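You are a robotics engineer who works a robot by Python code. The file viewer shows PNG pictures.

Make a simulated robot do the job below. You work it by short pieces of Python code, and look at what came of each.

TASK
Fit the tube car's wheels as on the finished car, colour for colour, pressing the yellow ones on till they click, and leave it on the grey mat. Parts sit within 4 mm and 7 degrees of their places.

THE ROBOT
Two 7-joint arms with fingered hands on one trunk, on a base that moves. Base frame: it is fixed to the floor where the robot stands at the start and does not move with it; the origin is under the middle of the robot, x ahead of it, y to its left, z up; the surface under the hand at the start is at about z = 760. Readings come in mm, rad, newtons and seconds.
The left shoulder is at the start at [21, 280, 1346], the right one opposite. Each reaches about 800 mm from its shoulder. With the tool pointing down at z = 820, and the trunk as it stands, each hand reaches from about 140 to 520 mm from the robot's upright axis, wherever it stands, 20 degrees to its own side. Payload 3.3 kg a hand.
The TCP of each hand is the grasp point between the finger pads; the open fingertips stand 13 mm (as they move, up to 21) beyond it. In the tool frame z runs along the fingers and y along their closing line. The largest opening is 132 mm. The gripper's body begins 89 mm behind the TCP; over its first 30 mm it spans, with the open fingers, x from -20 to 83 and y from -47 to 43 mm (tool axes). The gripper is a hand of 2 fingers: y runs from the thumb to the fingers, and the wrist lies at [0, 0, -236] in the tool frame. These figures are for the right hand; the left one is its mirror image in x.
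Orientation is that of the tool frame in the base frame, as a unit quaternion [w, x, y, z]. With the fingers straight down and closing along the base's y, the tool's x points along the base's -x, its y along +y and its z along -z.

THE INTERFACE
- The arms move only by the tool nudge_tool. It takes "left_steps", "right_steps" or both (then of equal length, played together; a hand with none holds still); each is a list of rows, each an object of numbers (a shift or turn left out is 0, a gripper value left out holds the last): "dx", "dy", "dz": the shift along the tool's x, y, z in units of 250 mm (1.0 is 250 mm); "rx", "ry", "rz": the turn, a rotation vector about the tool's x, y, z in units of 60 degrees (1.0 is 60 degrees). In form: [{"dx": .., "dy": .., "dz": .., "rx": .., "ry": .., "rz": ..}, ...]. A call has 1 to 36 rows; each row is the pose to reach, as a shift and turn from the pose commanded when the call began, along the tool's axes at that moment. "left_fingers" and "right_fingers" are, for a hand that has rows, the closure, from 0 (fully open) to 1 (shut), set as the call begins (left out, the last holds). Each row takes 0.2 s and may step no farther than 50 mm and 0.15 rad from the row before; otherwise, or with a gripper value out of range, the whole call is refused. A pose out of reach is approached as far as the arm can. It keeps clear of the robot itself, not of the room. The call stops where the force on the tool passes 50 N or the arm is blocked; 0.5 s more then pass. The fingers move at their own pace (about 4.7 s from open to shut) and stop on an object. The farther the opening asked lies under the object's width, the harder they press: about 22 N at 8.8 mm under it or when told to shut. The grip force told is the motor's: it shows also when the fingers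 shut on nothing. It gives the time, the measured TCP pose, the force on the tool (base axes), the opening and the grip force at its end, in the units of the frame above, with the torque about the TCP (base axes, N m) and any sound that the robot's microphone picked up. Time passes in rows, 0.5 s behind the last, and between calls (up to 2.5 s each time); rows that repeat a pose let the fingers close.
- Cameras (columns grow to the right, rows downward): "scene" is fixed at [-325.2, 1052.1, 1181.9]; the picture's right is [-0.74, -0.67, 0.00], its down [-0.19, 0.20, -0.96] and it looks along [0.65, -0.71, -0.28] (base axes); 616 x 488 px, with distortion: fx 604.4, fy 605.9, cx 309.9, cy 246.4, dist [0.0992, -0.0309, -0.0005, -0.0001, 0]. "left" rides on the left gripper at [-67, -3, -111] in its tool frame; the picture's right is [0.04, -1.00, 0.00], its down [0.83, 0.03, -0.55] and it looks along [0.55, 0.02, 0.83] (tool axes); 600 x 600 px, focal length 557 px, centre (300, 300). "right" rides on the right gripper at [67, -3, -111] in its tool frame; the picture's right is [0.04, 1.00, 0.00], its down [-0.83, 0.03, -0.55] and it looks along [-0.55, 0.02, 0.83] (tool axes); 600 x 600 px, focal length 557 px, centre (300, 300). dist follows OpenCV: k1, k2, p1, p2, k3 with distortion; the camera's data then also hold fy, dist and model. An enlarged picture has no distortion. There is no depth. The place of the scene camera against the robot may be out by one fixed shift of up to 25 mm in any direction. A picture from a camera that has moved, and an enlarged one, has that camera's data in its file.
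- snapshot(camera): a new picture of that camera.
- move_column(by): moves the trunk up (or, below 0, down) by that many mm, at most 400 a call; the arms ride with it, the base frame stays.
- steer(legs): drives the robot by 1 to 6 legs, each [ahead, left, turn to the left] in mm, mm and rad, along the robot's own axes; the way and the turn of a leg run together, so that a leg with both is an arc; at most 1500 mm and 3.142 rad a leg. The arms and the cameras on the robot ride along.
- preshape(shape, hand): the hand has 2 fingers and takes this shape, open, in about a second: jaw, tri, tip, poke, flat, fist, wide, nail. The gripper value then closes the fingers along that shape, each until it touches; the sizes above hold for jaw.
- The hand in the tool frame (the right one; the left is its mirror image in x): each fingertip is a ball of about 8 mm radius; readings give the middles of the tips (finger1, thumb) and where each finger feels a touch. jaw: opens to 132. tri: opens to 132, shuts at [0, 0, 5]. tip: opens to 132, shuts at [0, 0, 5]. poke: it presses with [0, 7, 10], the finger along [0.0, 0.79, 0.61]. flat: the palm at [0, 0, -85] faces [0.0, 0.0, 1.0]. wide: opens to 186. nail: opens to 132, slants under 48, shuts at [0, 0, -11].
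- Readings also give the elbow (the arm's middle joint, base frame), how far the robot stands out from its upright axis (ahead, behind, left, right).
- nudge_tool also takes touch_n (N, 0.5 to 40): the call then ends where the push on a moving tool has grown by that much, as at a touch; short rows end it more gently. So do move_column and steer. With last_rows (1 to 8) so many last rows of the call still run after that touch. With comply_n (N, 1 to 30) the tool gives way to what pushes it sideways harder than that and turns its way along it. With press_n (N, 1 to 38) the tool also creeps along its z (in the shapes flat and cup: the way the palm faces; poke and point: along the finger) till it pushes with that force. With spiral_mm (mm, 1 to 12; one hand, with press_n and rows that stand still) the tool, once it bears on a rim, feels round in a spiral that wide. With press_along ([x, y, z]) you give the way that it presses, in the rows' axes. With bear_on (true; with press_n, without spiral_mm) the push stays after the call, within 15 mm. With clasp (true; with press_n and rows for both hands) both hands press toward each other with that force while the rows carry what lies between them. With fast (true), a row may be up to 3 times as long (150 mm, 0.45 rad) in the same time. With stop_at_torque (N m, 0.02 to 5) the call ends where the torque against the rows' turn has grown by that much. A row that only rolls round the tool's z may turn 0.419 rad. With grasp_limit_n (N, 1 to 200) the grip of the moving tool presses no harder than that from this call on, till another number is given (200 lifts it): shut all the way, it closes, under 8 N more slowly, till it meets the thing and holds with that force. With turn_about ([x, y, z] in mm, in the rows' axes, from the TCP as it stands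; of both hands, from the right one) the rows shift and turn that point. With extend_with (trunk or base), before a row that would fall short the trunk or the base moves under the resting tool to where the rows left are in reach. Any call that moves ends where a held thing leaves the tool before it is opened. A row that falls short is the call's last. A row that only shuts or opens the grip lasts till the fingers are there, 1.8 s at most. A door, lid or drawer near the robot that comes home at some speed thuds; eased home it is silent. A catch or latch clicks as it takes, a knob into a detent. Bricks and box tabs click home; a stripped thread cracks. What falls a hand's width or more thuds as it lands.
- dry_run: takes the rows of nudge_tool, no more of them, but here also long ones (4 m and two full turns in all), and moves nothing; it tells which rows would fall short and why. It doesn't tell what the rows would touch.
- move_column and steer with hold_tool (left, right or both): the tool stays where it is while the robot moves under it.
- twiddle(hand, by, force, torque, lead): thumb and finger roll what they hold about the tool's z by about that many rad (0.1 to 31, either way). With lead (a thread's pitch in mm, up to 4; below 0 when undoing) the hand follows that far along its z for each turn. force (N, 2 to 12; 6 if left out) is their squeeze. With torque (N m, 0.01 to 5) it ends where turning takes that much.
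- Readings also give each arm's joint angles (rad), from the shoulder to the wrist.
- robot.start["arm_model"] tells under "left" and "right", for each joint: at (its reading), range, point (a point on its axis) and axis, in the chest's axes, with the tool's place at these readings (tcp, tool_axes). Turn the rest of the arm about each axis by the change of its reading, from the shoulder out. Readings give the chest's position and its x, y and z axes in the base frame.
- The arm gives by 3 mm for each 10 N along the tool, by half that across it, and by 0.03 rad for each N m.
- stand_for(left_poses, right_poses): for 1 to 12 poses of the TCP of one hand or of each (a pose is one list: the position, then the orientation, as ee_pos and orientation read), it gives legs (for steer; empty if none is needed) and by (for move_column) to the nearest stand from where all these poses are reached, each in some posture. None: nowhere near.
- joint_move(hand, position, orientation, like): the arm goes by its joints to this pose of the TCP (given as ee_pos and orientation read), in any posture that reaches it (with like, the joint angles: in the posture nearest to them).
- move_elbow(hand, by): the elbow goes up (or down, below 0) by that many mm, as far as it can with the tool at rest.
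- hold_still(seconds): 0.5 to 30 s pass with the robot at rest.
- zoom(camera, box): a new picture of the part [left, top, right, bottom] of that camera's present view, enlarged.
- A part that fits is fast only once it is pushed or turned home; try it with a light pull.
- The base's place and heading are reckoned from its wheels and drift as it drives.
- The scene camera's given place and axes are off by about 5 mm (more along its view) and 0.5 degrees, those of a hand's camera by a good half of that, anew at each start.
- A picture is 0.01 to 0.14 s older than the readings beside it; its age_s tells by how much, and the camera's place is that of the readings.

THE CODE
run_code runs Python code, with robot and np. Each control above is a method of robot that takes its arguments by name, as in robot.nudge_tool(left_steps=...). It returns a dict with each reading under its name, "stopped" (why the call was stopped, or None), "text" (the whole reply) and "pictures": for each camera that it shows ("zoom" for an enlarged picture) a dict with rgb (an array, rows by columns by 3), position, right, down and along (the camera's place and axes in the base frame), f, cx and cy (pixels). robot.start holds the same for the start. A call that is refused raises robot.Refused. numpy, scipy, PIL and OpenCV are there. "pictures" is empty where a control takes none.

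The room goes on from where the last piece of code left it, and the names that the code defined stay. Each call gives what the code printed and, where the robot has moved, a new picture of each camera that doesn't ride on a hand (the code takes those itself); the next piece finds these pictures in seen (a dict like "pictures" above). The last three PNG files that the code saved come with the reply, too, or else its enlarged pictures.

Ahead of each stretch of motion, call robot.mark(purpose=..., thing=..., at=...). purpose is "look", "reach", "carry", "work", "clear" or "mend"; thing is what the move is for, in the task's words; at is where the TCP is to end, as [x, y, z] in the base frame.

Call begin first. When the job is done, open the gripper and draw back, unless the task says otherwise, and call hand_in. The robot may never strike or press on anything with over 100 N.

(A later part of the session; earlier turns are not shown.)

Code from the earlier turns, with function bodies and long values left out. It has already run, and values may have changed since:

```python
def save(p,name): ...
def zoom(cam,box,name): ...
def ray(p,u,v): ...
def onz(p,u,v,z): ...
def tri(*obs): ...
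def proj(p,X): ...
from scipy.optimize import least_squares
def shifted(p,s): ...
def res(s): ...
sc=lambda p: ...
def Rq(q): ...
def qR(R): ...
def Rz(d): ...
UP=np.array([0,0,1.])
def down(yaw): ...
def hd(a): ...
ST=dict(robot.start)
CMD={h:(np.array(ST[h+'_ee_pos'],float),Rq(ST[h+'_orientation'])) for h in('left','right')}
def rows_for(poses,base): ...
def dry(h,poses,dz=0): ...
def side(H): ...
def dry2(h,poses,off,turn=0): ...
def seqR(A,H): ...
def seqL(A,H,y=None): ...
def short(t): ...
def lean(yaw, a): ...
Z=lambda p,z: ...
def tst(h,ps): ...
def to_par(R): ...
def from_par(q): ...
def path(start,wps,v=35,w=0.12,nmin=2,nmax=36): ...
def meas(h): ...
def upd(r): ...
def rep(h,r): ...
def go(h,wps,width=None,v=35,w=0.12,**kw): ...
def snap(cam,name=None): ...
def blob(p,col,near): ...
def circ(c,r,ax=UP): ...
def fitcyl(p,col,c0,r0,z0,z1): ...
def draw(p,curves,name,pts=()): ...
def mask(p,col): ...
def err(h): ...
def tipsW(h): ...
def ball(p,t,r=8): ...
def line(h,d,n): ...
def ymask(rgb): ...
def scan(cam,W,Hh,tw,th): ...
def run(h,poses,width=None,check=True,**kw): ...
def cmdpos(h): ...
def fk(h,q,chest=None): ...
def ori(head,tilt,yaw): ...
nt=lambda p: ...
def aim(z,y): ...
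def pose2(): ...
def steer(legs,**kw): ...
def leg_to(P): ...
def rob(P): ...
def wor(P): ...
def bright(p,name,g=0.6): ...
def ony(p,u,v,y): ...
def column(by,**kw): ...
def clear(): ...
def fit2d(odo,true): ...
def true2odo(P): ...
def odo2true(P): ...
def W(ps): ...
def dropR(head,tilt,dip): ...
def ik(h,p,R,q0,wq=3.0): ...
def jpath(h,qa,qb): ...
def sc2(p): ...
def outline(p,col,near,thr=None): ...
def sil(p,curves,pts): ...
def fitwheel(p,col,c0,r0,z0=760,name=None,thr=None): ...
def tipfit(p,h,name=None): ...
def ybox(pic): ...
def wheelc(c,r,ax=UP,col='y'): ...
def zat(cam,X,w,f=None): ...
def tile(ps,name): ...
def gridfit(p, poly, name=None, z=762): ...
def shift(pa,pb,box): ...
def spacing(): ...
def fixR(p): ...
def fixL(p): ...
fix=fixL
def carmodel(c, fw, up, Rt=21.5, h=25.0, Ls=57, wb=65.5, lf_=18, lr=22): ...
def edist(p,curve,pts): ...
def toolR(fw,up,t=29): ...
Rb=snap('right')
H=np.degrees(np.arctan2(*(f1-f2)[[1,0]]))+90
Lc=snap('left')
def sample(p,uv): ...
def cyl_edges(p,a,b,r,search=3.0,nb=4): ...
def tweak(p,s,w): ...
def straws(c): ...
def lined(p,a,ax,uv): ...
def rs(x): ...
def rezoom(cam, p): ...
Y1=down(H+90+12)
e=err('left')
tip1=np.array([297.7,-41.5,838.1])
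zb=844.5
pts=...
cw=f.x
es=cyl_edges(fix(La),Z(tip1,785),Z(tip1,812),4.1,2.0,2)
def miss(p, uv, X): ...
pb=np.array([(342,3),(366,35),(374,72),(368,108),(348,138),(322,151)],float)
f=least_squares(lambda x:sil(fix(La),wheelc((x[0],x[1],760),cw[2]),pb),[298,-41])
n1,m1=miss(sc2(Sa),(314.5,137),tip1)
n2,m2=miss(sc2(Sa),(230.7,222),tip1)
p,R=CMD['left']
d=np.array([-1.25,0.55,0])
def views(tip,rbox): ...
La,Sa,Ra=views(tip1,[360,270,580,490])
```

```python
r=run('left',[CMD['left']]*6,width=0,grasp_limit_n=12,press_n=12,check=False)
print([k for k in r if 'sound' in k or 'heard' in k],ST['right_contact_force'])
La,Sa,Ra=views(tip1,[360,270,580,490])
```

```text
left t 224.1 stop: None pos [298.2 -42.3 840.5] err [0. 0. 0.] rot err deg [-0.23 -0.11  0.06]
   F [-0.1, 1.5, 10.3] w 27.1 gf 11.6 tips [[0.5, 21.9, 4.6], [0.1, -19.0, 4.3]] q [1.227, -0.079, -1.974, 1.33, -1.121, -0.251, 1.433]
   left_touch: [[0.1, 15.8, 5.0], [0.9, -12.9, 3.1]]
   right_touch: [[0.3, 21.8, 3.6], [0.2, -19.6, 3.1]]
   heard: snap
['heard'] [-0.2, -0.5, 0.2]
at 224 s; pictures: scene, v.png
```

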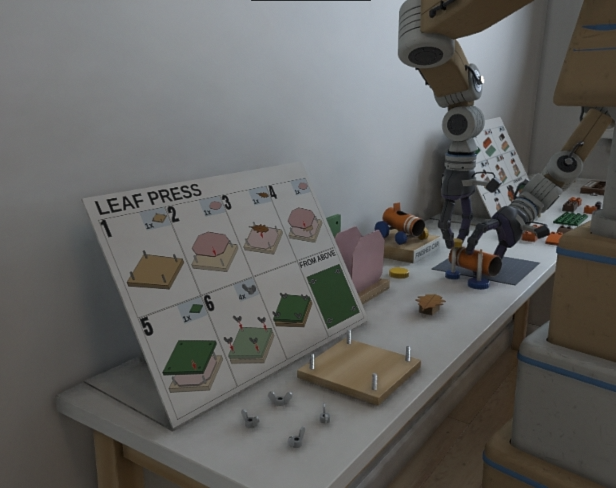

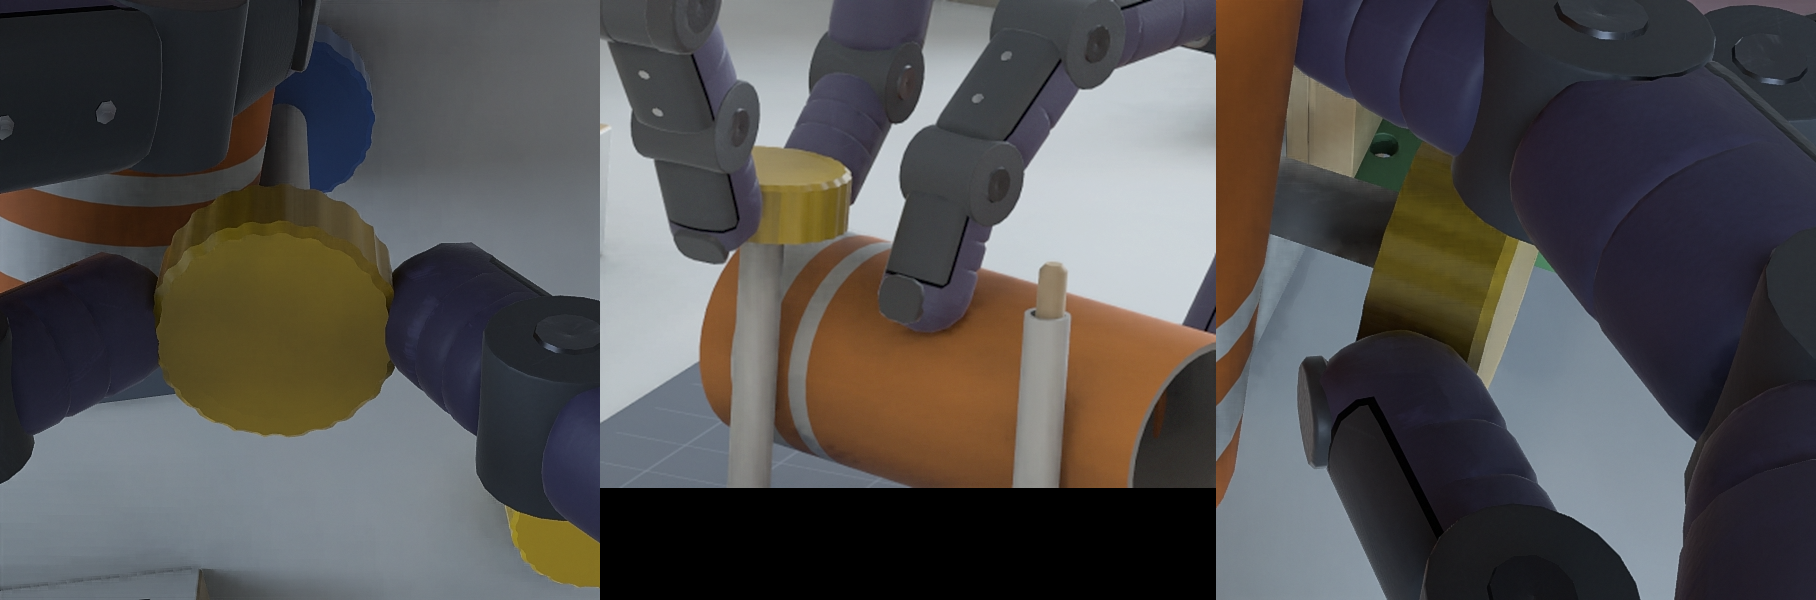

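```python
c=cmdpos('left');print(c,meas('left')[0]);CMD['left']=(c,CMD['left'][1])
S1_=zat('scene',Z(tip1,800)+[-10,0,0],50)
robot.mark(purpose='work',thing='light pull on the small yellow wheel',at=[298,-42,844])
up=meas('left')[0][2]-c[2]+3.0
r=run('left',line('left',(0,0,up),4)+line('left',(0,0,up),1)*2,grasp_limit_n=7);print(up,ST['right_contact_force'])
S2_=zat('scene',Z(tip1,800)+[-10,0,0],50);tile([np.clip((s['rgb']/255.)**0.7*280,0,255).astype(np.uint8) for s in (S1_,S2_)],'s.png')
Ra=snap('right');print('car in hand',shift(Rb,Ra,(230,370,360,470)))
```

```text
[296.696 -42.051 836.95 ] [298.2 -42.3 840.5]
left t 225.7 stop: None pos [296.9 -41.2 842.6] err [ 0.204  0.851 -0.9  ] rot err deg [-0.11 -0.11  0.06]
   F [0.5, -0.5, 0.5] w 26.0 gf 7.1 tips [[0.5, 21.9, 4.6], [0.0, -20.2, 4.4]] q [1.232, -0.077, -1.969, 1.342, -1.131, -0.253, 1.443]
   left_touch: [[-0.4, 15.8, 4.3], [0.4, -14.0, 3.9]]
   right_touch: [[-0.1, 21.4, 4.1], [0.3, -20.0, 3.5]]
6.5499999999999545 [-0.7, -0.1, 0.2]
car in hand [ 2.798 -0.111]
at 226 s; pictures: scene, s.png
```

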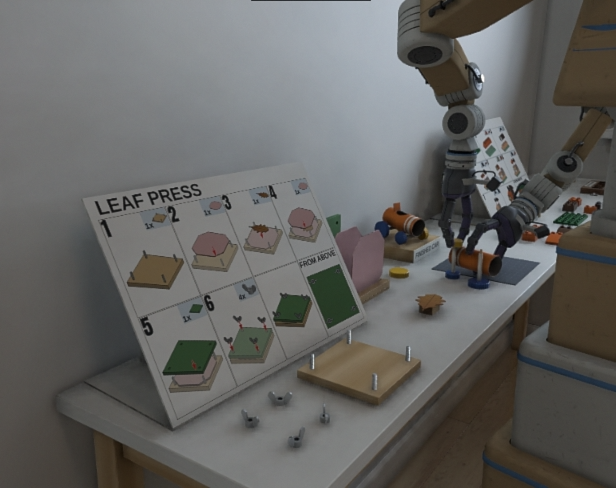

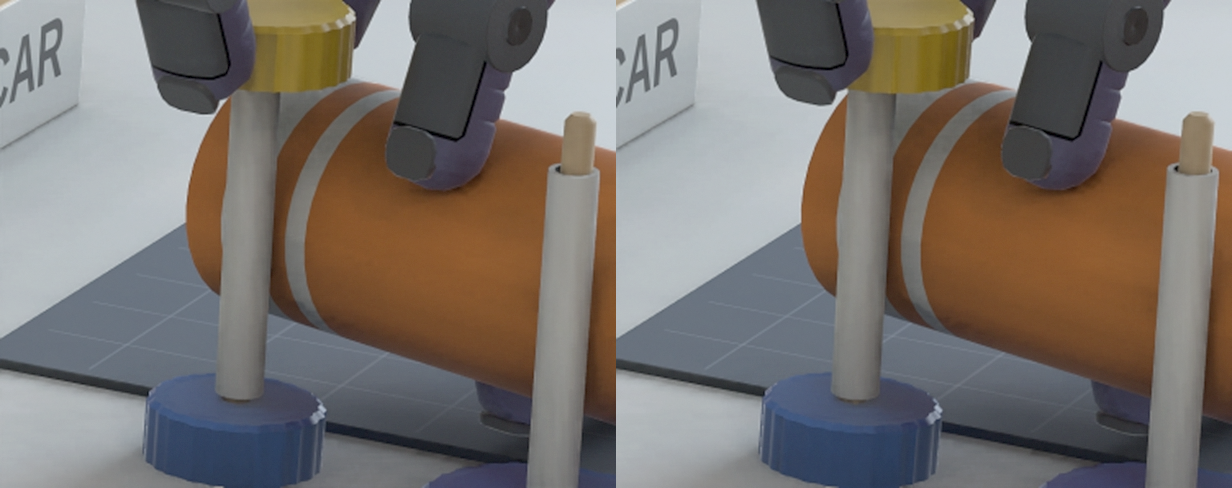

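```python
r=run('left',line('left',(0,0,2.5),2));print(ST['right_contact_force'])
S3_=zat('scene',Z(tip1,800)+[-10,0,0],50);tile([np.clip((s['rgb']/255.)**0.7*280,0,255).astype(np.uint8) for s in (S2_,S3_)],'s.png')
print('blue',shift(S2_,S3_,(135,365,215,430)),'yellow',shift(S2_,S3_,(285,22,365,75)))
Ra=snap('right');print('car in hand',shift(Rb,Ra,(230,370,360,470)))
```

```text
left t 226.3 stop: None pos [297.8 -41.1 845.1] err [ 1.104  0.951 -0.9  ] rot err deg [-0.23 -0.11  0.06]
   F [-0.2, -1.1, -0.7] w 26.1 gf 7.2 tips [[0.1, 21.4, 5.1], [0.0, -20.2, 4.4]] q [1.236, -0.075, -1.965, 1.347, -1.134, -0.251, 1.447]
   left_touch: [[-0.1, 15.3, 4.9], [0.4, -13.8, 4.0]]
   right_touch: [[0.8, 22.1, 3.2], [-0.1, -20.5, 2.6]]
[0.0, 0.2, 0.7]
blue [-3.838 -1.004] yellow [ -1.429 -11.13 ]
car in hand [3.361 0.396]
at 226 s; pictures: scene, s.png
```

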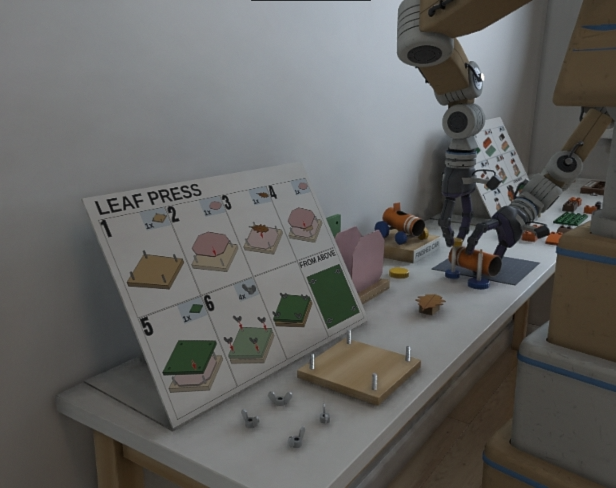

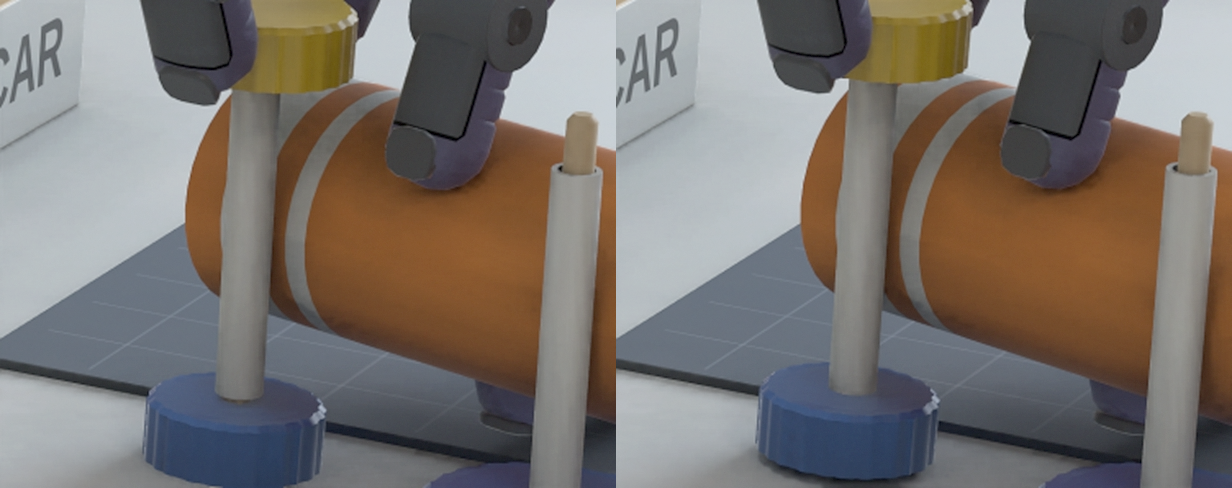

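```python
robot.mark(purpose='clear',thing='small yellow wheel',at=[298,-41,870])
p,R=CMD['left']
r=run('left',[(p+[0,0,-1.5],R)]*3+[(p+[0,0,d],R) for d in (4,14,25)],width=42)
robot.mark(purpose='reach',thing='large yellow wheel',at=[389,26,775])
Y2=down(155);BY=onz(fix(Lc),518,215,772);print(BY)
r=go('left',[((345,-10,868),down(168)),(Z(BY,825),Y2),(Z(BY,782),Y2)],v=20,width=54)
La=zoom('left',[120,90,460,430],'l.png');x=fitwheel(fix(La),'y',BY,21,name='l.png');p,R=meas('left');print(R.T@(Z(x,769)-p))
Sa=zat('scene',(320,-10,800),120);bright(Sa,'s.png',0.8)
```

```text
left t 228.5 stop: None pos [296.4 -41.6 869.8] err [-0.296  0.451 -1.2  ] rot err deg [-0.11 -0.    0.06]
   F [-0.4, 0.2, -1.0] w 42.0 gf 0.1 tips [[0.4, 29.2, 6.0], [-0.2, -29.3, 4.4]] q [1.283, -0.058, -1.918, 1.431, -1.199, -0.244, 1.506]
   right_touch: [[0.0, 20.5, 4.2], [-0.3, -21.0, 3.0]]
[386.698  26.244 772.   ]
left t 231.1 stop: None pos [384.8  26.7 779.9] err [-1.898  0.456 -2.1  ] rot err deg [0.07 0.34 0.04]
   F [-0.3, -0.6, -0.1] w 54.7 gf 0.1 tips [[0.2, 34.5, 4.7], [0.2, -35.4, 4.1]] q [1.152, -0.105, -2.183, 0.757, -0.887, 0.079, 0.595]
   right_touch: [[-0.2, 20.8, 4.4], [-0.1, -20.9, 2.2]]
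wheel [388.254  24.137  20.794] res 0.71 631
[ 4.276  0.852 10.876]
at 231 s; pictures: scene, l.png, s.png
```

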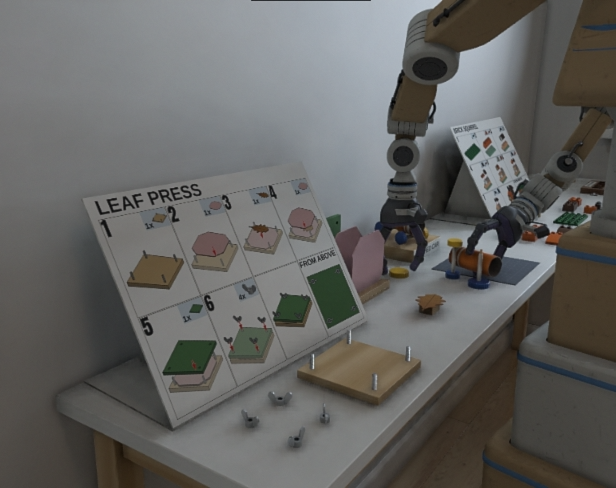

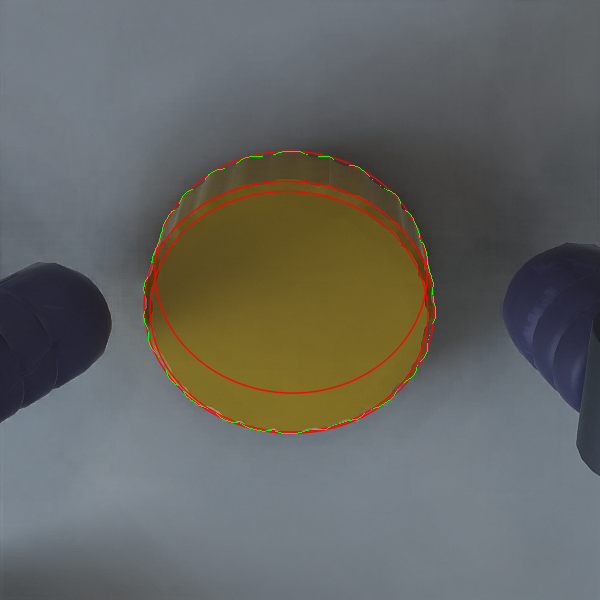

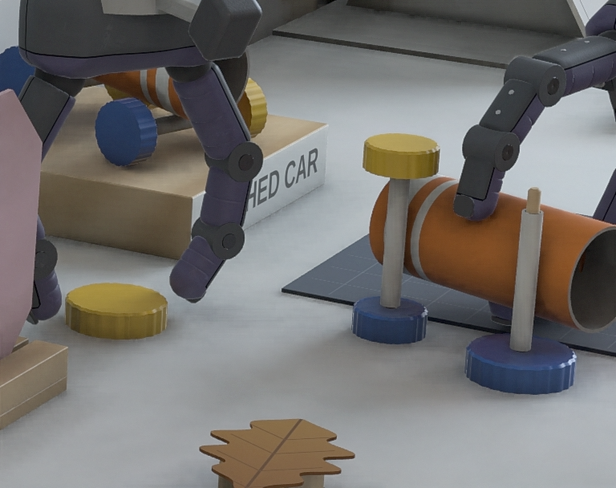

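```python
p,R=CMD['left'];d=4.4*R[:,0]+1.8*R[:,1]
r=run('left',[(p+d*k+[0,0,-z],R) for k,z in ((0.6,1),(1,2.2),(1,3.2),(1,4),(1,4.8),(1,5.6))],touch_n=1.5)
La=zoom('left',[120,90,460,430],'l.png');x=fitwheel(fix(La),'y',BY,21,name='l.png');p,R=meas('left');print(R.T@(Z(x,769)-p))
zt=np.mean([t[2] for t in tipsW('left')]);u=proj(fix(La),Z(x,zt));print(zt,u*340/600+[120,90],'wanted',[291.5,110+314.7/2])
```

```text
left t 233.1 stop: None pos [389.3  22.9 774.9] err [-0.625  0.147 -1.5  ] rot err deg [0.16 0.2  0.04]
   F [0.4, -0.5, 0.4] w 54.7 gf 0.1 tips [[0.2, 34.5, 4.7], [0.2, -35.4, 4.1]] q [1.126, -0.148, -2.208, 0.658, -0.878, 0.122, 0.571]
   right_touch: [[0.0, 22.3, 4.0], [0.4, -20.7, 2.5]]
wheel [387.502  24.288  20.768] res 0.69 642
[-2.19  -0.494  5.91 ]
770.4996661452689 [288.013 262.164] wanted [291.5, 267.35]
at 233 s; pictures: scene, l.png
```

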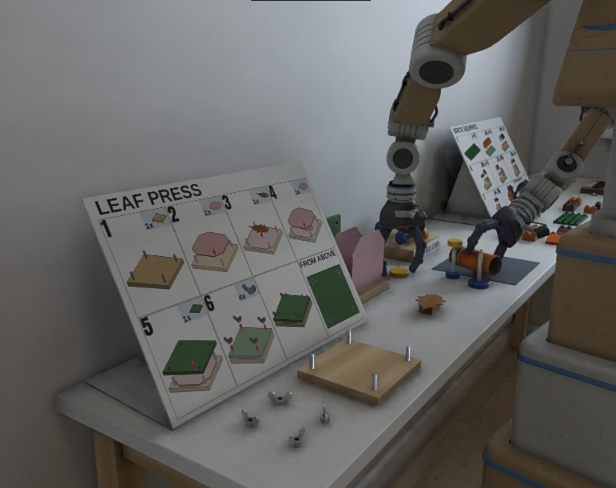

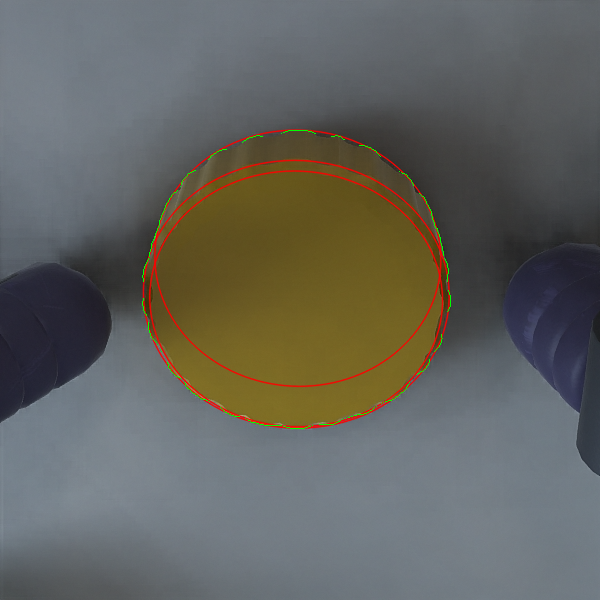

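```python
p,R=CMD['left'];d=-1.3*R[:,0]+0.6*R[:,1]
r=run('left',[(p+d+[0,0,-z],R) for z in (0.4,1.2)])
La=zoom('left',[120,90,460,430],'l.png');x=fitwheel(fix(La),'y',BY,21);p,R=meas('left');print(R.T@(Z(x,769)-p))
zt=np.mean([t[2] for t in tipsW('left')]);u=proj(fix(La),Z(x,zt))*340/600+[120,90];print(zt,u)
if abs(u[1]-267.5)<4:
    r=run('left',[CMD['left']]*5,width=0,grasp_limit_n=5);ZG=meas('left')[0][2]
    L1_=zoom('left',[120,90,460,430],'l.png')
    robot.mark(purpose='carry',thing='large yellow wheel',at=[233,-28,858])
    r=run('left',line('left',(0,0,6),3))
    L2_=zoom('left',[120,90,460,430],'l.png');tile([La,L1_,L2_],'l.png');print(shift(L1_,L2_,(200,140,400,220)))
```

```text
left t 233.8 stop: None pos [388.9  24.1 774.7] err [ 0.407  1.341 -0.5  ] rot err deg [0.16 0.2  0.18]
   F [0.0, 0.5, 0.4] w 54.7 gf 0.1 tips [[0.2, 34.5, 4.7], [0.2, -35.4, 4.1]] q [1.126, -0.141, -2.204, 0.67, -0.878, 0.113, 0.574]
   right_touch: [[-0.2, 21.8, 3.3], [0.5, -20.7, 2.7]]
wheel [386.897  24.25   20.765] res 0.76 637
[-1.856  0.711  5.707]
770.2996689512661 [288.466 267.066]
left t 235.8 stop: None pos [388.8  24.  774.8] err [ 0.307  1.241 -0.4  ] rot err deg [0.16 0.2  0.04]
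   F [0.4, -1.1, -0.8] w 38.5 gf 4.8 tips [[-0.2, 26.9, 4.8], [-0.3, -27.2, 5.4]] q [1.126, -0.143, -2.204, 0.67, -0.878, 0.113, 0.574]
   left_touch: [[0.9, 20.6, 5.3], [-1.0, -21.3, 5.2]]
   right_touch: [[-0.2, 22.1, 3.3], [0.9, -20.5, 2.6]]
left t 236.8 stop: None pos [388.2  23.  780.2] err [-0.293  0.241 -1.   ] rot err deg [0.16 0.2  0.04]
   F [-0.2, -0.9, -0.6] w 38.5 gf 4.8 tips [[-0.2, 26.9, 4.8], [-0.3, -27.2, 5.4]] q [1.145, -0.126, -2.187, 0.721, -0.89, 0.091, 0.586]
   left_touch: [[0.7, 21.3, 4.8], [-0.7, -20.7, 4.8]]
   right_touch: [[-0.6, 21.4, 4.3], [0.1, -20.7, 2.6]]
[-0.083 -0.265]
at 237 s; pictures: scene, l.png
```

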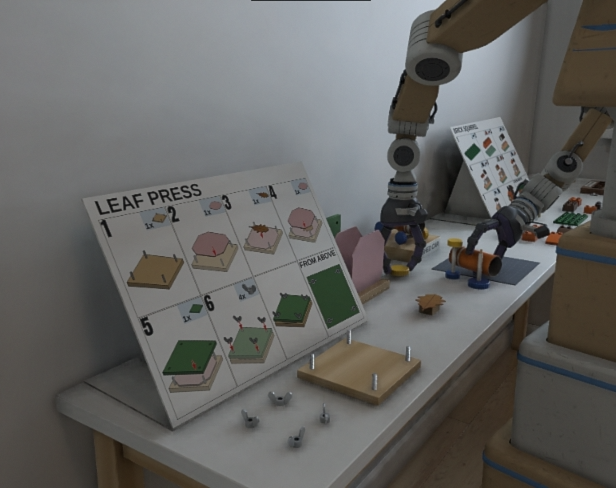

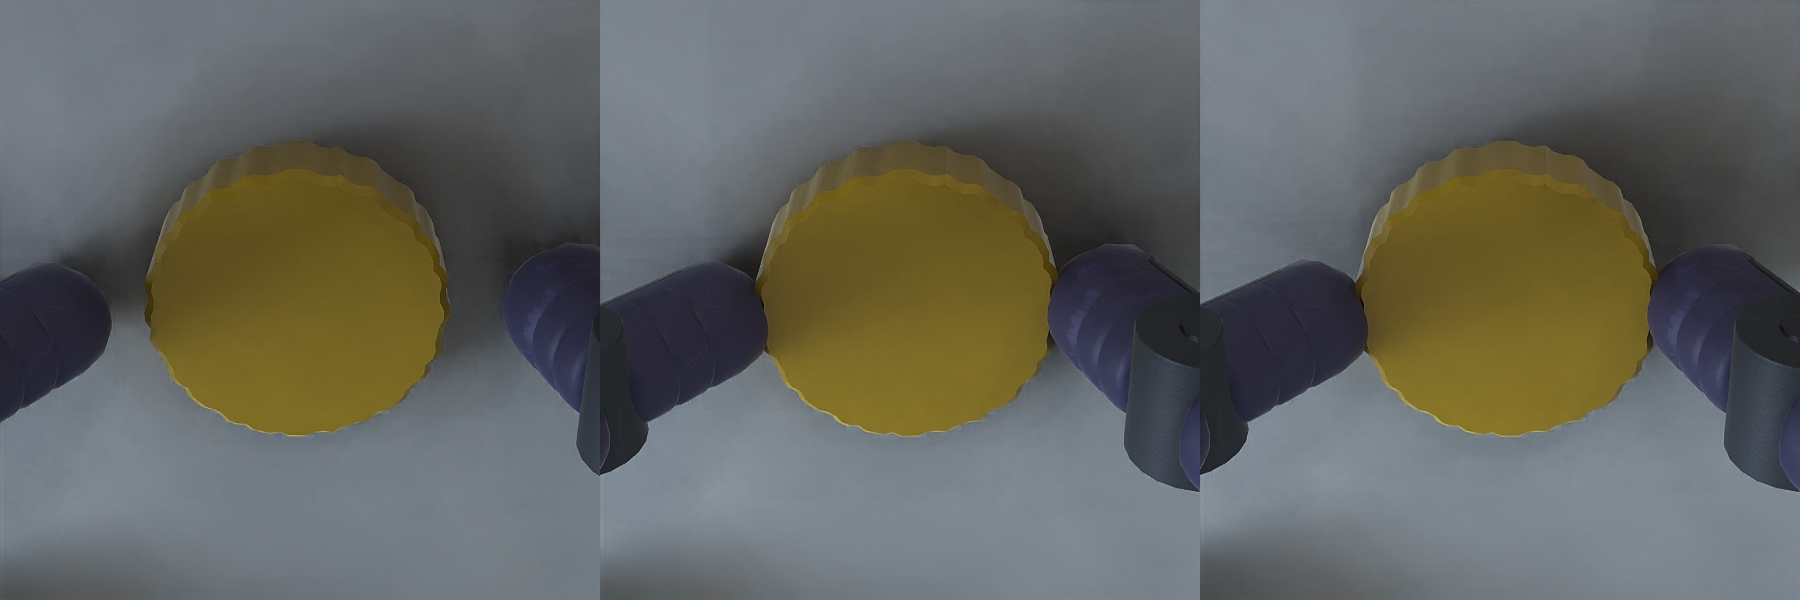

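```python
tip2=np.array([232.7,-28.3,838.1])
r=go('left',[((378,28,850),Y2),((300,32,878),Y2),((238,-8,876),Y2),(Z(tip2,859.5),Y2)],v=20)
La=zoom('left',[120,90,460,430],'l.png');print(shift(L1_,La,(200,140,400,220)));Sa=zat('scene',tip2+[5,0,-5],56);bright(Sa,'s.png',0.7);Ra=zoom('right',[380,0,600,220],'r.png')
```

```text
left t 240.1 stop: None pos [232.8 -28.7 858.9] err [ 0.1 -0.4 -0.6] rot err deg [0.27 0.17 0.04]
   F [0.0, -0.3, 0.2] w 38.5 gf 5.1 tips [[-0.2, 26.9, 4.8], [-0.3, -27.2, 5.4]] q [1.227, -0.038, -1.969, 1.67, -1.225, -0.379, 1.285]
   left_touch: [[0.8, 20.4, 4.5], [-2.2, -20.9, 5.7]]
   right_touch: [[-0.7, 22.4, 3.7], [-0.1, -21.3, 3.4]]
[-27.57  -99.115]
at 240 s; pictures: scene, l.png, s.png, r.png
```

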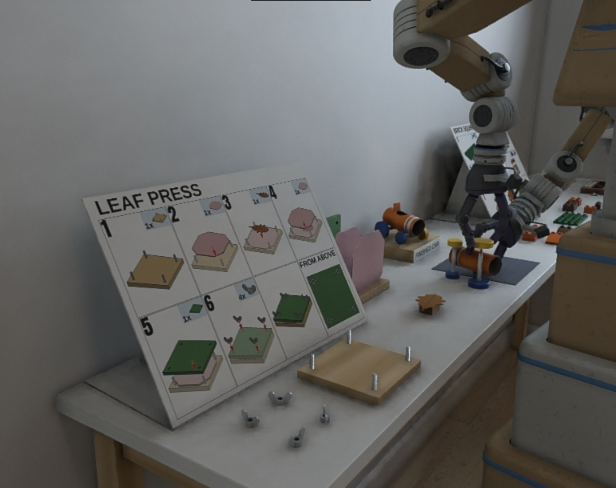

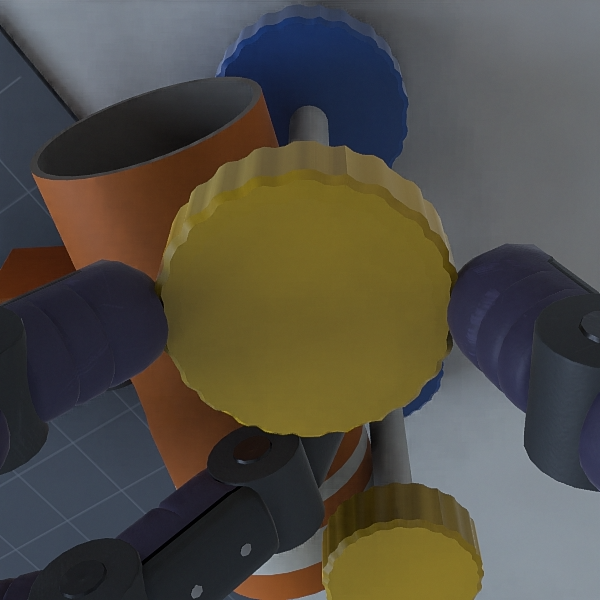

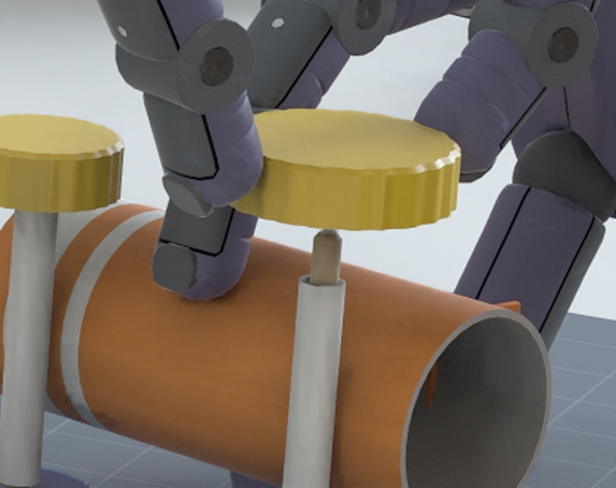

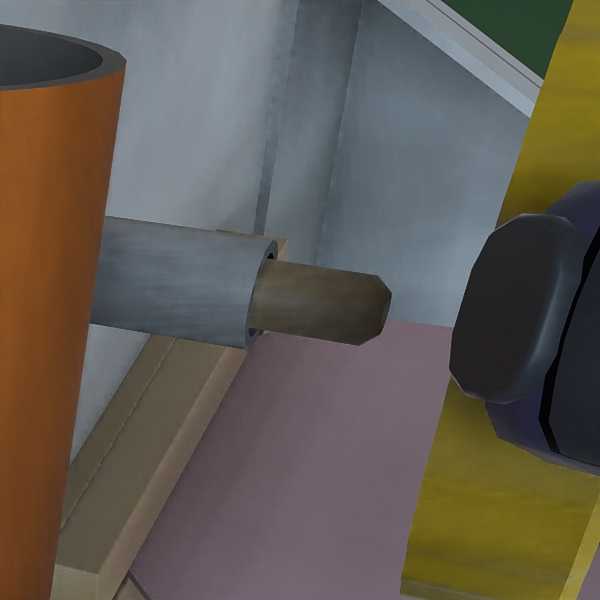

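```python
zb=843.7
pts=outline(L2_,'y',L2_['position']+134*ray(L2_,305,300)[1])
f=least_squares(lambda x:sil(fix(La),wheelc((x[0],x[1],zb),x[2]),pts),[232,-28,21],loss='cauchy',f_scale=1.5);cw=f.x;print(cw)
pb=np.array([(217,68),(233,37),(270,12),(313,4),(355,13),(390,42),(407,80),(410,112),(403,148)],float)
f=least_squares(lambda x:sil(fix(La),wheelc((x[0],x[1],760),21),pb),[232,-28]);print('blue',f.x-cw[:2],f.fun.round(1))
nl,ml=miss(fix(La),(309,135),Z(cw,zb));print(nl,ml)
n1,m1=miss(sc2(Sa),(460,183),tip2);n2,m2=miss(sc2(Sa),(326.5,255),tip2);ms=m2-(m1+21);print(n1,ms)
off=np.linalg.solve(np.array([nl[:2],n1[:2]]),[ml-0.4,ms]);print(off)
```

```text
[231.823 -27.788  20.875]
blue [ 0.598 -0.642] [ 1.3  1.7 -1.4 -2.   0.1  1.4  2.  -0.2 -0.9]
[ 0.481  0.877 -0.   ] -0.3652342393250968
[ 0.911  0.413 -0.   ] 0.8596334713838214
[ 1.782 -1.851]
at 240 s; pictures: none, as the robot has not moved
```

```python
n3,m3=miss(fixR(Ra),(402,593),tip2);n4,m4=miss(fixR(Ra),(370,310),tip2);print(n3,m3,n4,m4)
mr=m4-(m3+21)
Aq=np.array([nl[:2],n1[:2],n3[:2],[1,0],[0,1]]);off=np.linalg.lstsq(Aq,np.array([ml-0.3,ms,mr,0.6,-0.64]),rcond=None)[0];print(mr,off)
robot.mark(purpose='work',thing='press large yellow wheel onto the rear axle',at=[233,-29,844])
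if np.linalg.norm(off)<2.5:
    p,R=CMD['left'];d=np.r_[off,0]
    r=run('left',[(p+d+[0,0,-z],R) for z in (1.5,3.5,5,6,7,8,9,10,11,12)],touch_n=3)
La=zoom('left',[120,90,460,430],'l.png');Sa=zat('scene',tip2+[5,0,-5],56);bright(Sa,'s.png',0.7);Ra=zoom('right',[380,0,600,220],'r.png')
```

```text
[-0.83   0.558  0.   ] -21.138674084557866 [-0.906  0.423  0.   ] -1.718459208332027
-1.5797851237741605 [ 0.976 -0.923]
left t 242.9 stop: None pos [234.5 -29.6 848. ] err [ 0.824 -0.377  0.5  ] rot err deg [0.16 0.2  0.04]
   F [0.4, -0.9, -0.4] w 38.5 gf 5.3 tips [[-0.2, 26.9, 4.8], [-0.3, -27.2, 5.4]] q [1.213, -0.045, -2.0, 1.625, -1.18, -0.38, 1.248]
   left_touch: [[0.8, 21.3, 5.0], [-1.1, -21.0, 5.2]]
   right_touch: [[-0.2, 21.7, 3.4], [-0.4, -21.1, 3.3]]
at 243 s; pictures: scene, l.png, s.png, r.png
```

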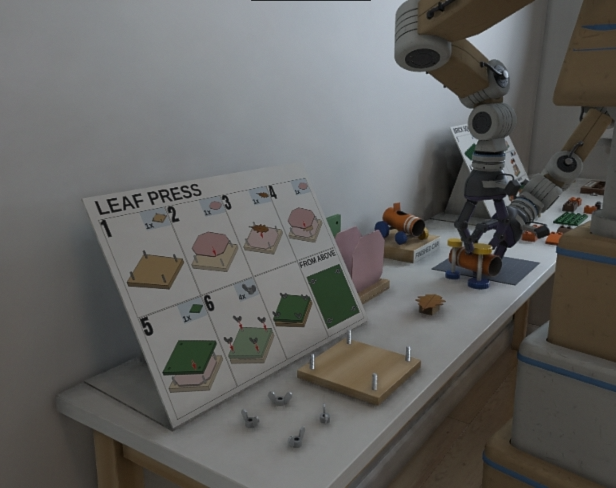

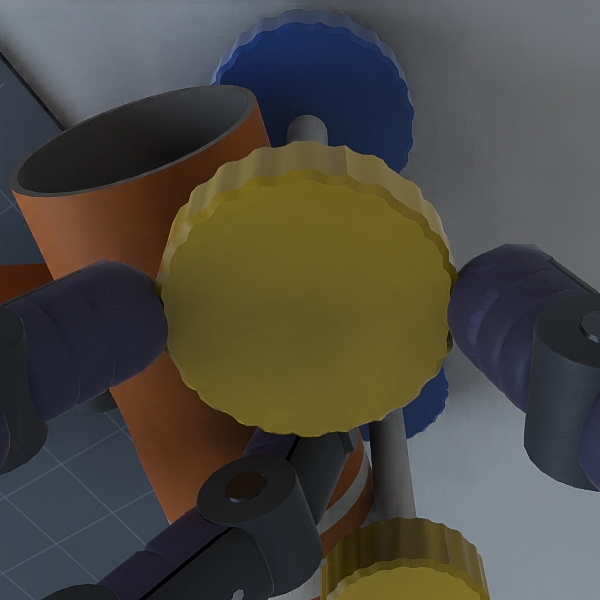

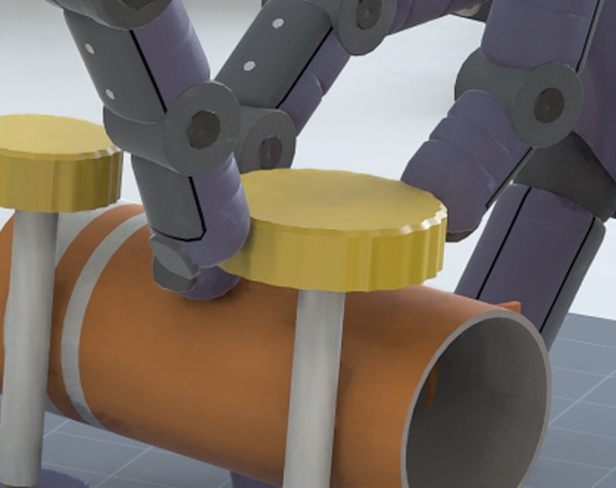

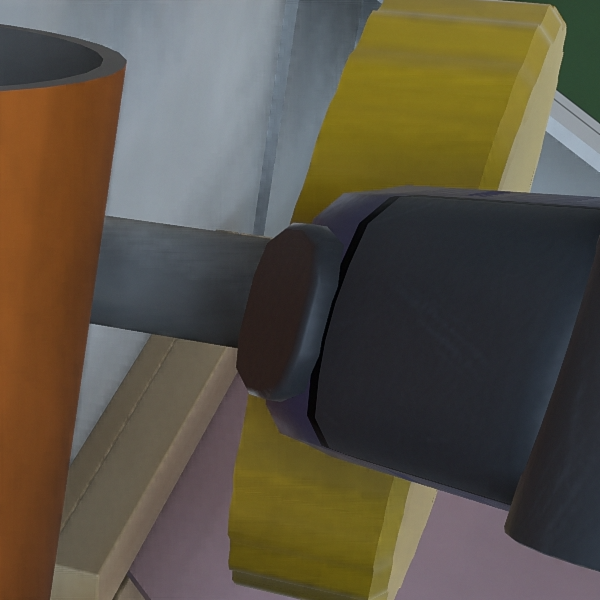

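```python
r=run('left',line('left',(0,0,-2),2)+line('left',(0,0,-2),1)*5,width=0,grasp_limit_n=12,press_n=12,check=False)
print(r.get('heard'),ST['right_contact_force'])
La=zoom('left',[120,90,460,430],'l.png');S1_=zat('scene',Z(tip2,800)+[10,0,0],64);bright(S1_,'s.png',0.7);Ra=zoom('right',[380,0,600,220],'r.png')
```

```text
left t 244.5 stop: None pos [234.2 -28.6 843. ] err [0. 0. 0.] rot err deg [0.05 0.22 0.04]
   F [-0.8, 1.3, 12.2] w 37.4 gf 12.4 tips [[0.3, 26.3, 5.6], [-0.4, -25.8, 4.6]] q [1.201, -0.047, -2.007, 1.602, -1.164, -0.384, 1.223]
   left_touch: [[0.3, 21.6, 4.9], [0.8, -21.4, 3.9]]
   right_touch: [[-0.2, 21.8, 3.9], [0.1, -21.3, 3.0]]
   heard: snap
snap [0.8, 0.2, -0.4]
at 245 s; pictures: scene, l.png, s.png, r.png
```

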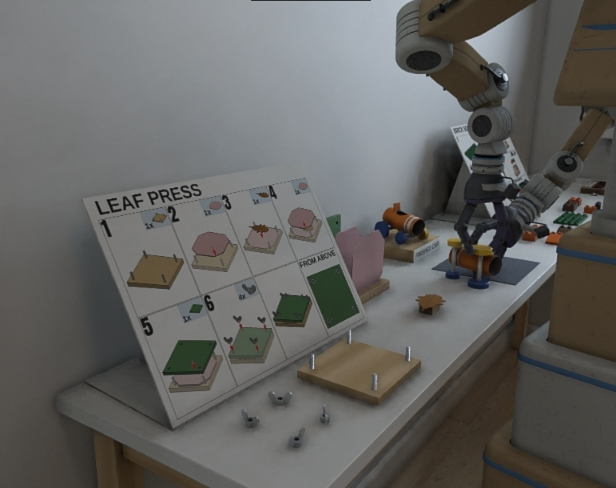

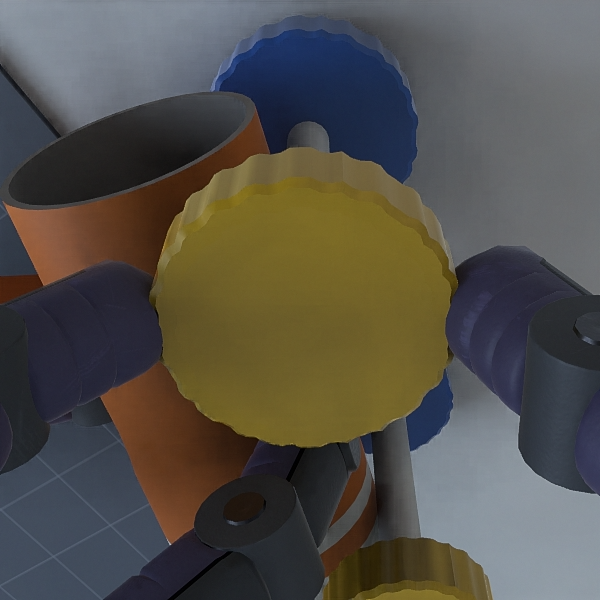

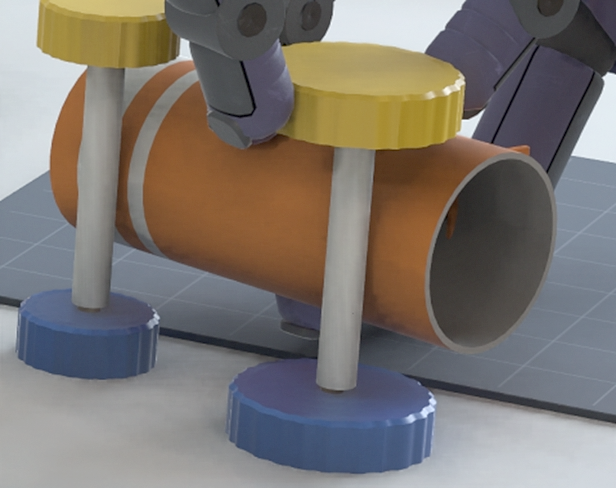

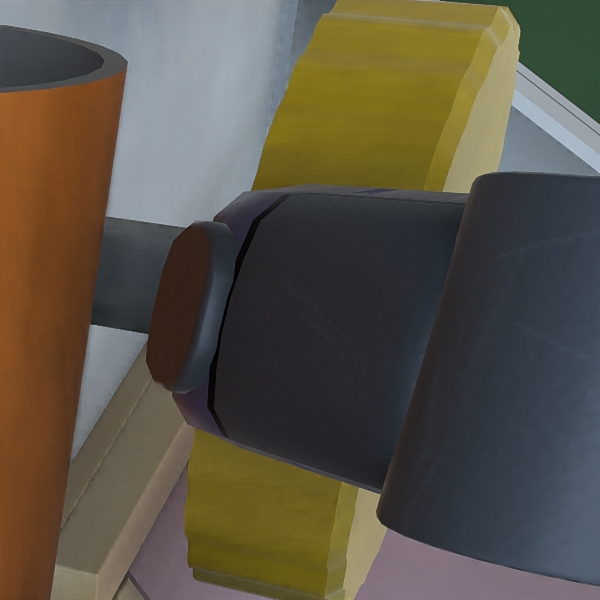

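```python
c=cmdpos('left');CMD['left']=(c,CMD['left'][1]);up=meas('left')[0][2]-c[2]+4.0
robot.mark(purpose='work',thing='light pull on the large yellow wheel',at=[234,-29,847])
r=run('left',line('left',(0,0,up),5),grasp_limit_n=7);print(up,ST['right_contact_force'])
S2_=zat('scene',Z(tip2,800)+[10,0,0],64);tile([np.clip((s['rgb']/255.)**0.7*280,0,255).astype(np.uint8) for s in (S1_,S2_)],'s.png')
print('blue',shift(S1_,S2_,(370,385,445,465)),'yellow',shift(S1_,S2_,(340,70,455,150)))
Ra=snap('right');print('car in hand',shift(Rb,Ra,(230,370,360,470)))
```

```text
left t 245.9 stop: None pos [233.3 -29.8 845.6] err [-0.851 -1.005 -1.4  ] rot err deg [0.16 0.2  0.04]
   F [-0.1, 0.2, -0.8] w 37.6 gf 7.4 tips [[0.4, 27.0, 4.9], [0.2, -27.2, 4.0]] q [1.208, -0.047, -1.998, 1.62, -1.18, -0.382, 1.243]
   left_touch: [[0.1, 21.2, 5.4], [0.3, -21.1, 3.6]]
   right_touch: [[0.1, 21.4, 4.2], [-0.5, -20.9, 2.4]]
8.399999999999977 [0.2, 0.1, -0.4]
blue [ 5.107 -9.395] yellow [  2.136 -12.063]
car in hand [-0.439 -0.703]
at 246 s; pictures: scene, s.png
```

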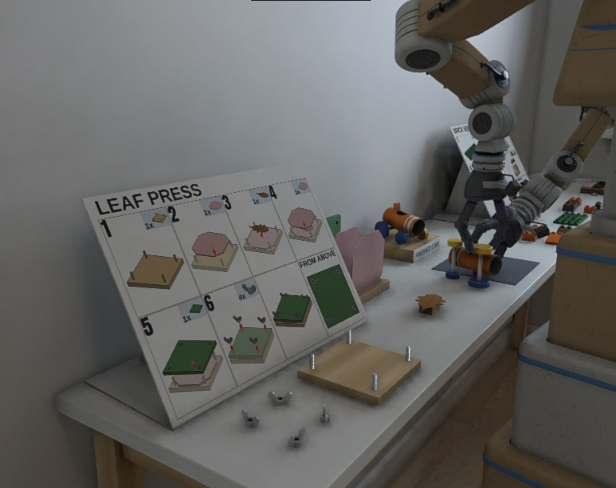

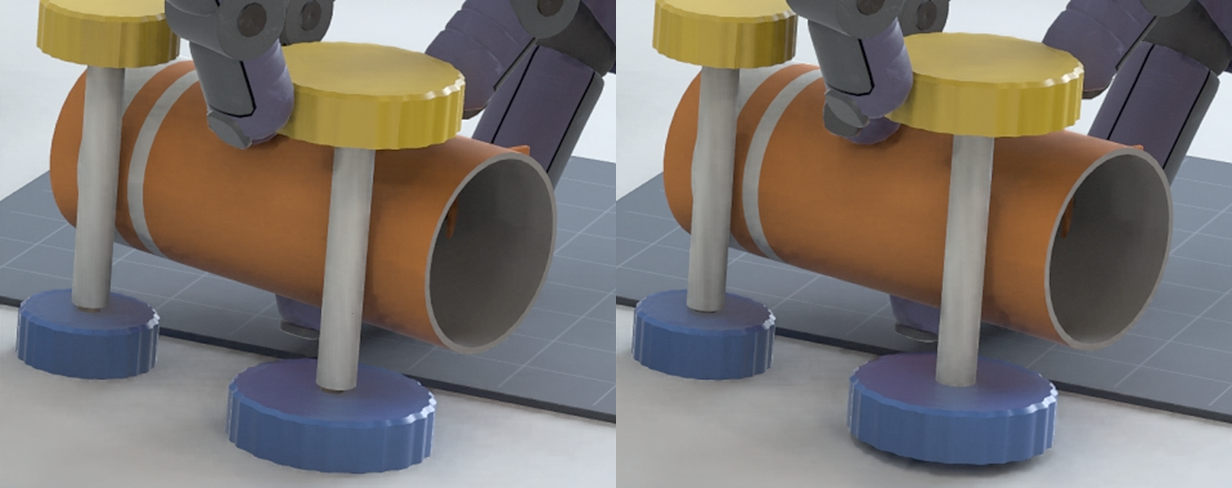

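```python
robot.mark(purpose='clear',thing='large yellow wheel',at=[265,115,915])
p,R=CMD['left'];ps=[(p+[0,0,-1.5],R)]*3+[(p+[0,0,d],R) for d in (4,14,28)]
ps+=path(ps[-1],[((240,20,897),down(140)),((265,115,915),down(100))],v=25)[1:]
r=run('left',ps,width=54)
def finalR(phi):
    f=hd(phi+90);a=np.radians(5.2);fw=np.cos(a)*f-np.sin(a)*UP;up=np.sin(a)*f+np.cos(a)*UP;return toolR(fw,up)
MC=np.array([281,-160,805.8]);p,R=CMD['right']
for phi in (10,30,50,165,187):
    Rf=finalR(phi);Pf=MC-3*Rf[:,2]
    pp=path(CMD['right'],[(p+[0,-10,45],R),(Pf+[0,0,45],Rf),(Pf,Rf)],v=18,w=0.11);print(phi,len(pp),tst('right',pp[:35]+[(Pf-45*Rf[:,2]+[0,0,20],Rf)]))
```

```text
left t 249.9 stop: None pos [263.1 115.1 913.5] err [-1.9  0.1 -1.5] rot err deg [-0.25  0.06  0.46]
   F [-0.1, 0.3, -0.4] w 53.7 gf 0.1 tips [[0.1, 35.6, 5.9], [-0.1, -35.3, 4.0]] q [1.482, 0.459, -2.058, 2.079, -1.134, -0.321, 0.188]
   right_touch: [[0.1, 21.7, 3.4], [-0.2, -21.1, 3.5]]
10 28 every row is in reach
30 30 every row is in reach
50 33 every row is in reach
165 25 every row is in reach
187 24 right hand would fall short: row 21, 22, 23, 24, 25 (row 21: the arm would meet the robot's body; short by 11.0 mm and 0.035 rad; the last pose is in reach with the trunk
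at 250 s; pictures: scene
```

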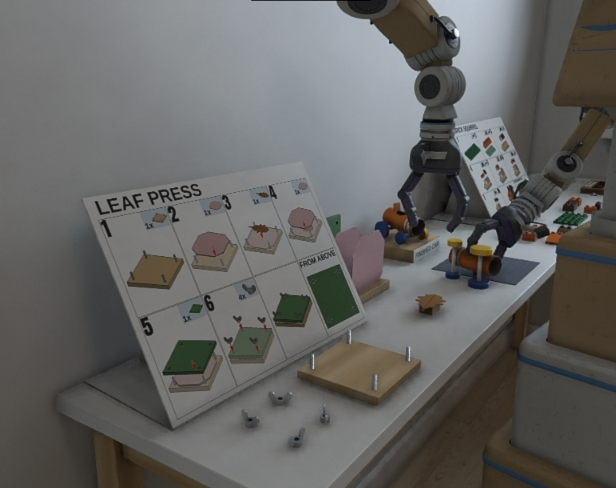

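```python
Rf=finalR(10);Pf=MC-3*Rf[:,2]
robot.mark(purpose='carry',thing='tube car onto the grey mat',at=[float(v) for v in Pf])
r=run('right',line('right',(0,0,8),3));Ra=snap('right');s=shift(Rb,Ra,(230,370,360,470));print('car in hand',s)
if np.abs(s).max()<8:
    p,R=CMD['right'];r=go('right',[(p+[0,-12,48],R),(Pf+[0,0,48],Rf),(Pf+[0,0,8],Rf)],v=18,w=0.1)
Ra=snap('right','r.png');print('car in hand',shift(Rb,Ra,(230,370,360,470)));Sa=zat('scene',MC+[0,0,-10],90);bright(Sa,'s.png',0.8);La=zoom('left',[130,300,430,600],'l.png')
```

```text
right t 250.9 stop: None pos [262.6 -62.4 808. ] err [-0.301  0.782 -1.254] rot err deg [-0.12  0.15  0.06]
   F [0.0, 0.5, 0.3] w 38.3 gf 7.2 tips [[-0.2, 27.6, 5.1], [-0.3, -26.5, 3.7]] q [0.6, 0.384, -1.836, 1.3, 0.131, 0.129, 0.665]
   right_touch: [[0.2, 21.9, 4.5], [0.4, -21.2, 2.5]]
car in hand [0.157 1.161]
right t 258.1 stop: None pos [ 277.3 -160.3  816.4] err [-2.226 -0.282 -0.013] rot err deg [0.07 0.41 0.24]
   F [0.1, 0.0, 0.7] w 38.3 gf 6.9 tips [[-0.2, 27.6, 5.1], [-0.3, -26.5, 3.7]] q [1.002, -0.079, -2.117, 1.592, -1.175, -1.087, -0.03]
   right_touch: [[0.2, 21.7, 3.7], [-0.4, -20.2, 3.0]]
car in hand [0.558 1.278]
at 258 s; pictures: scene, r.png, s.png, l.png
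```

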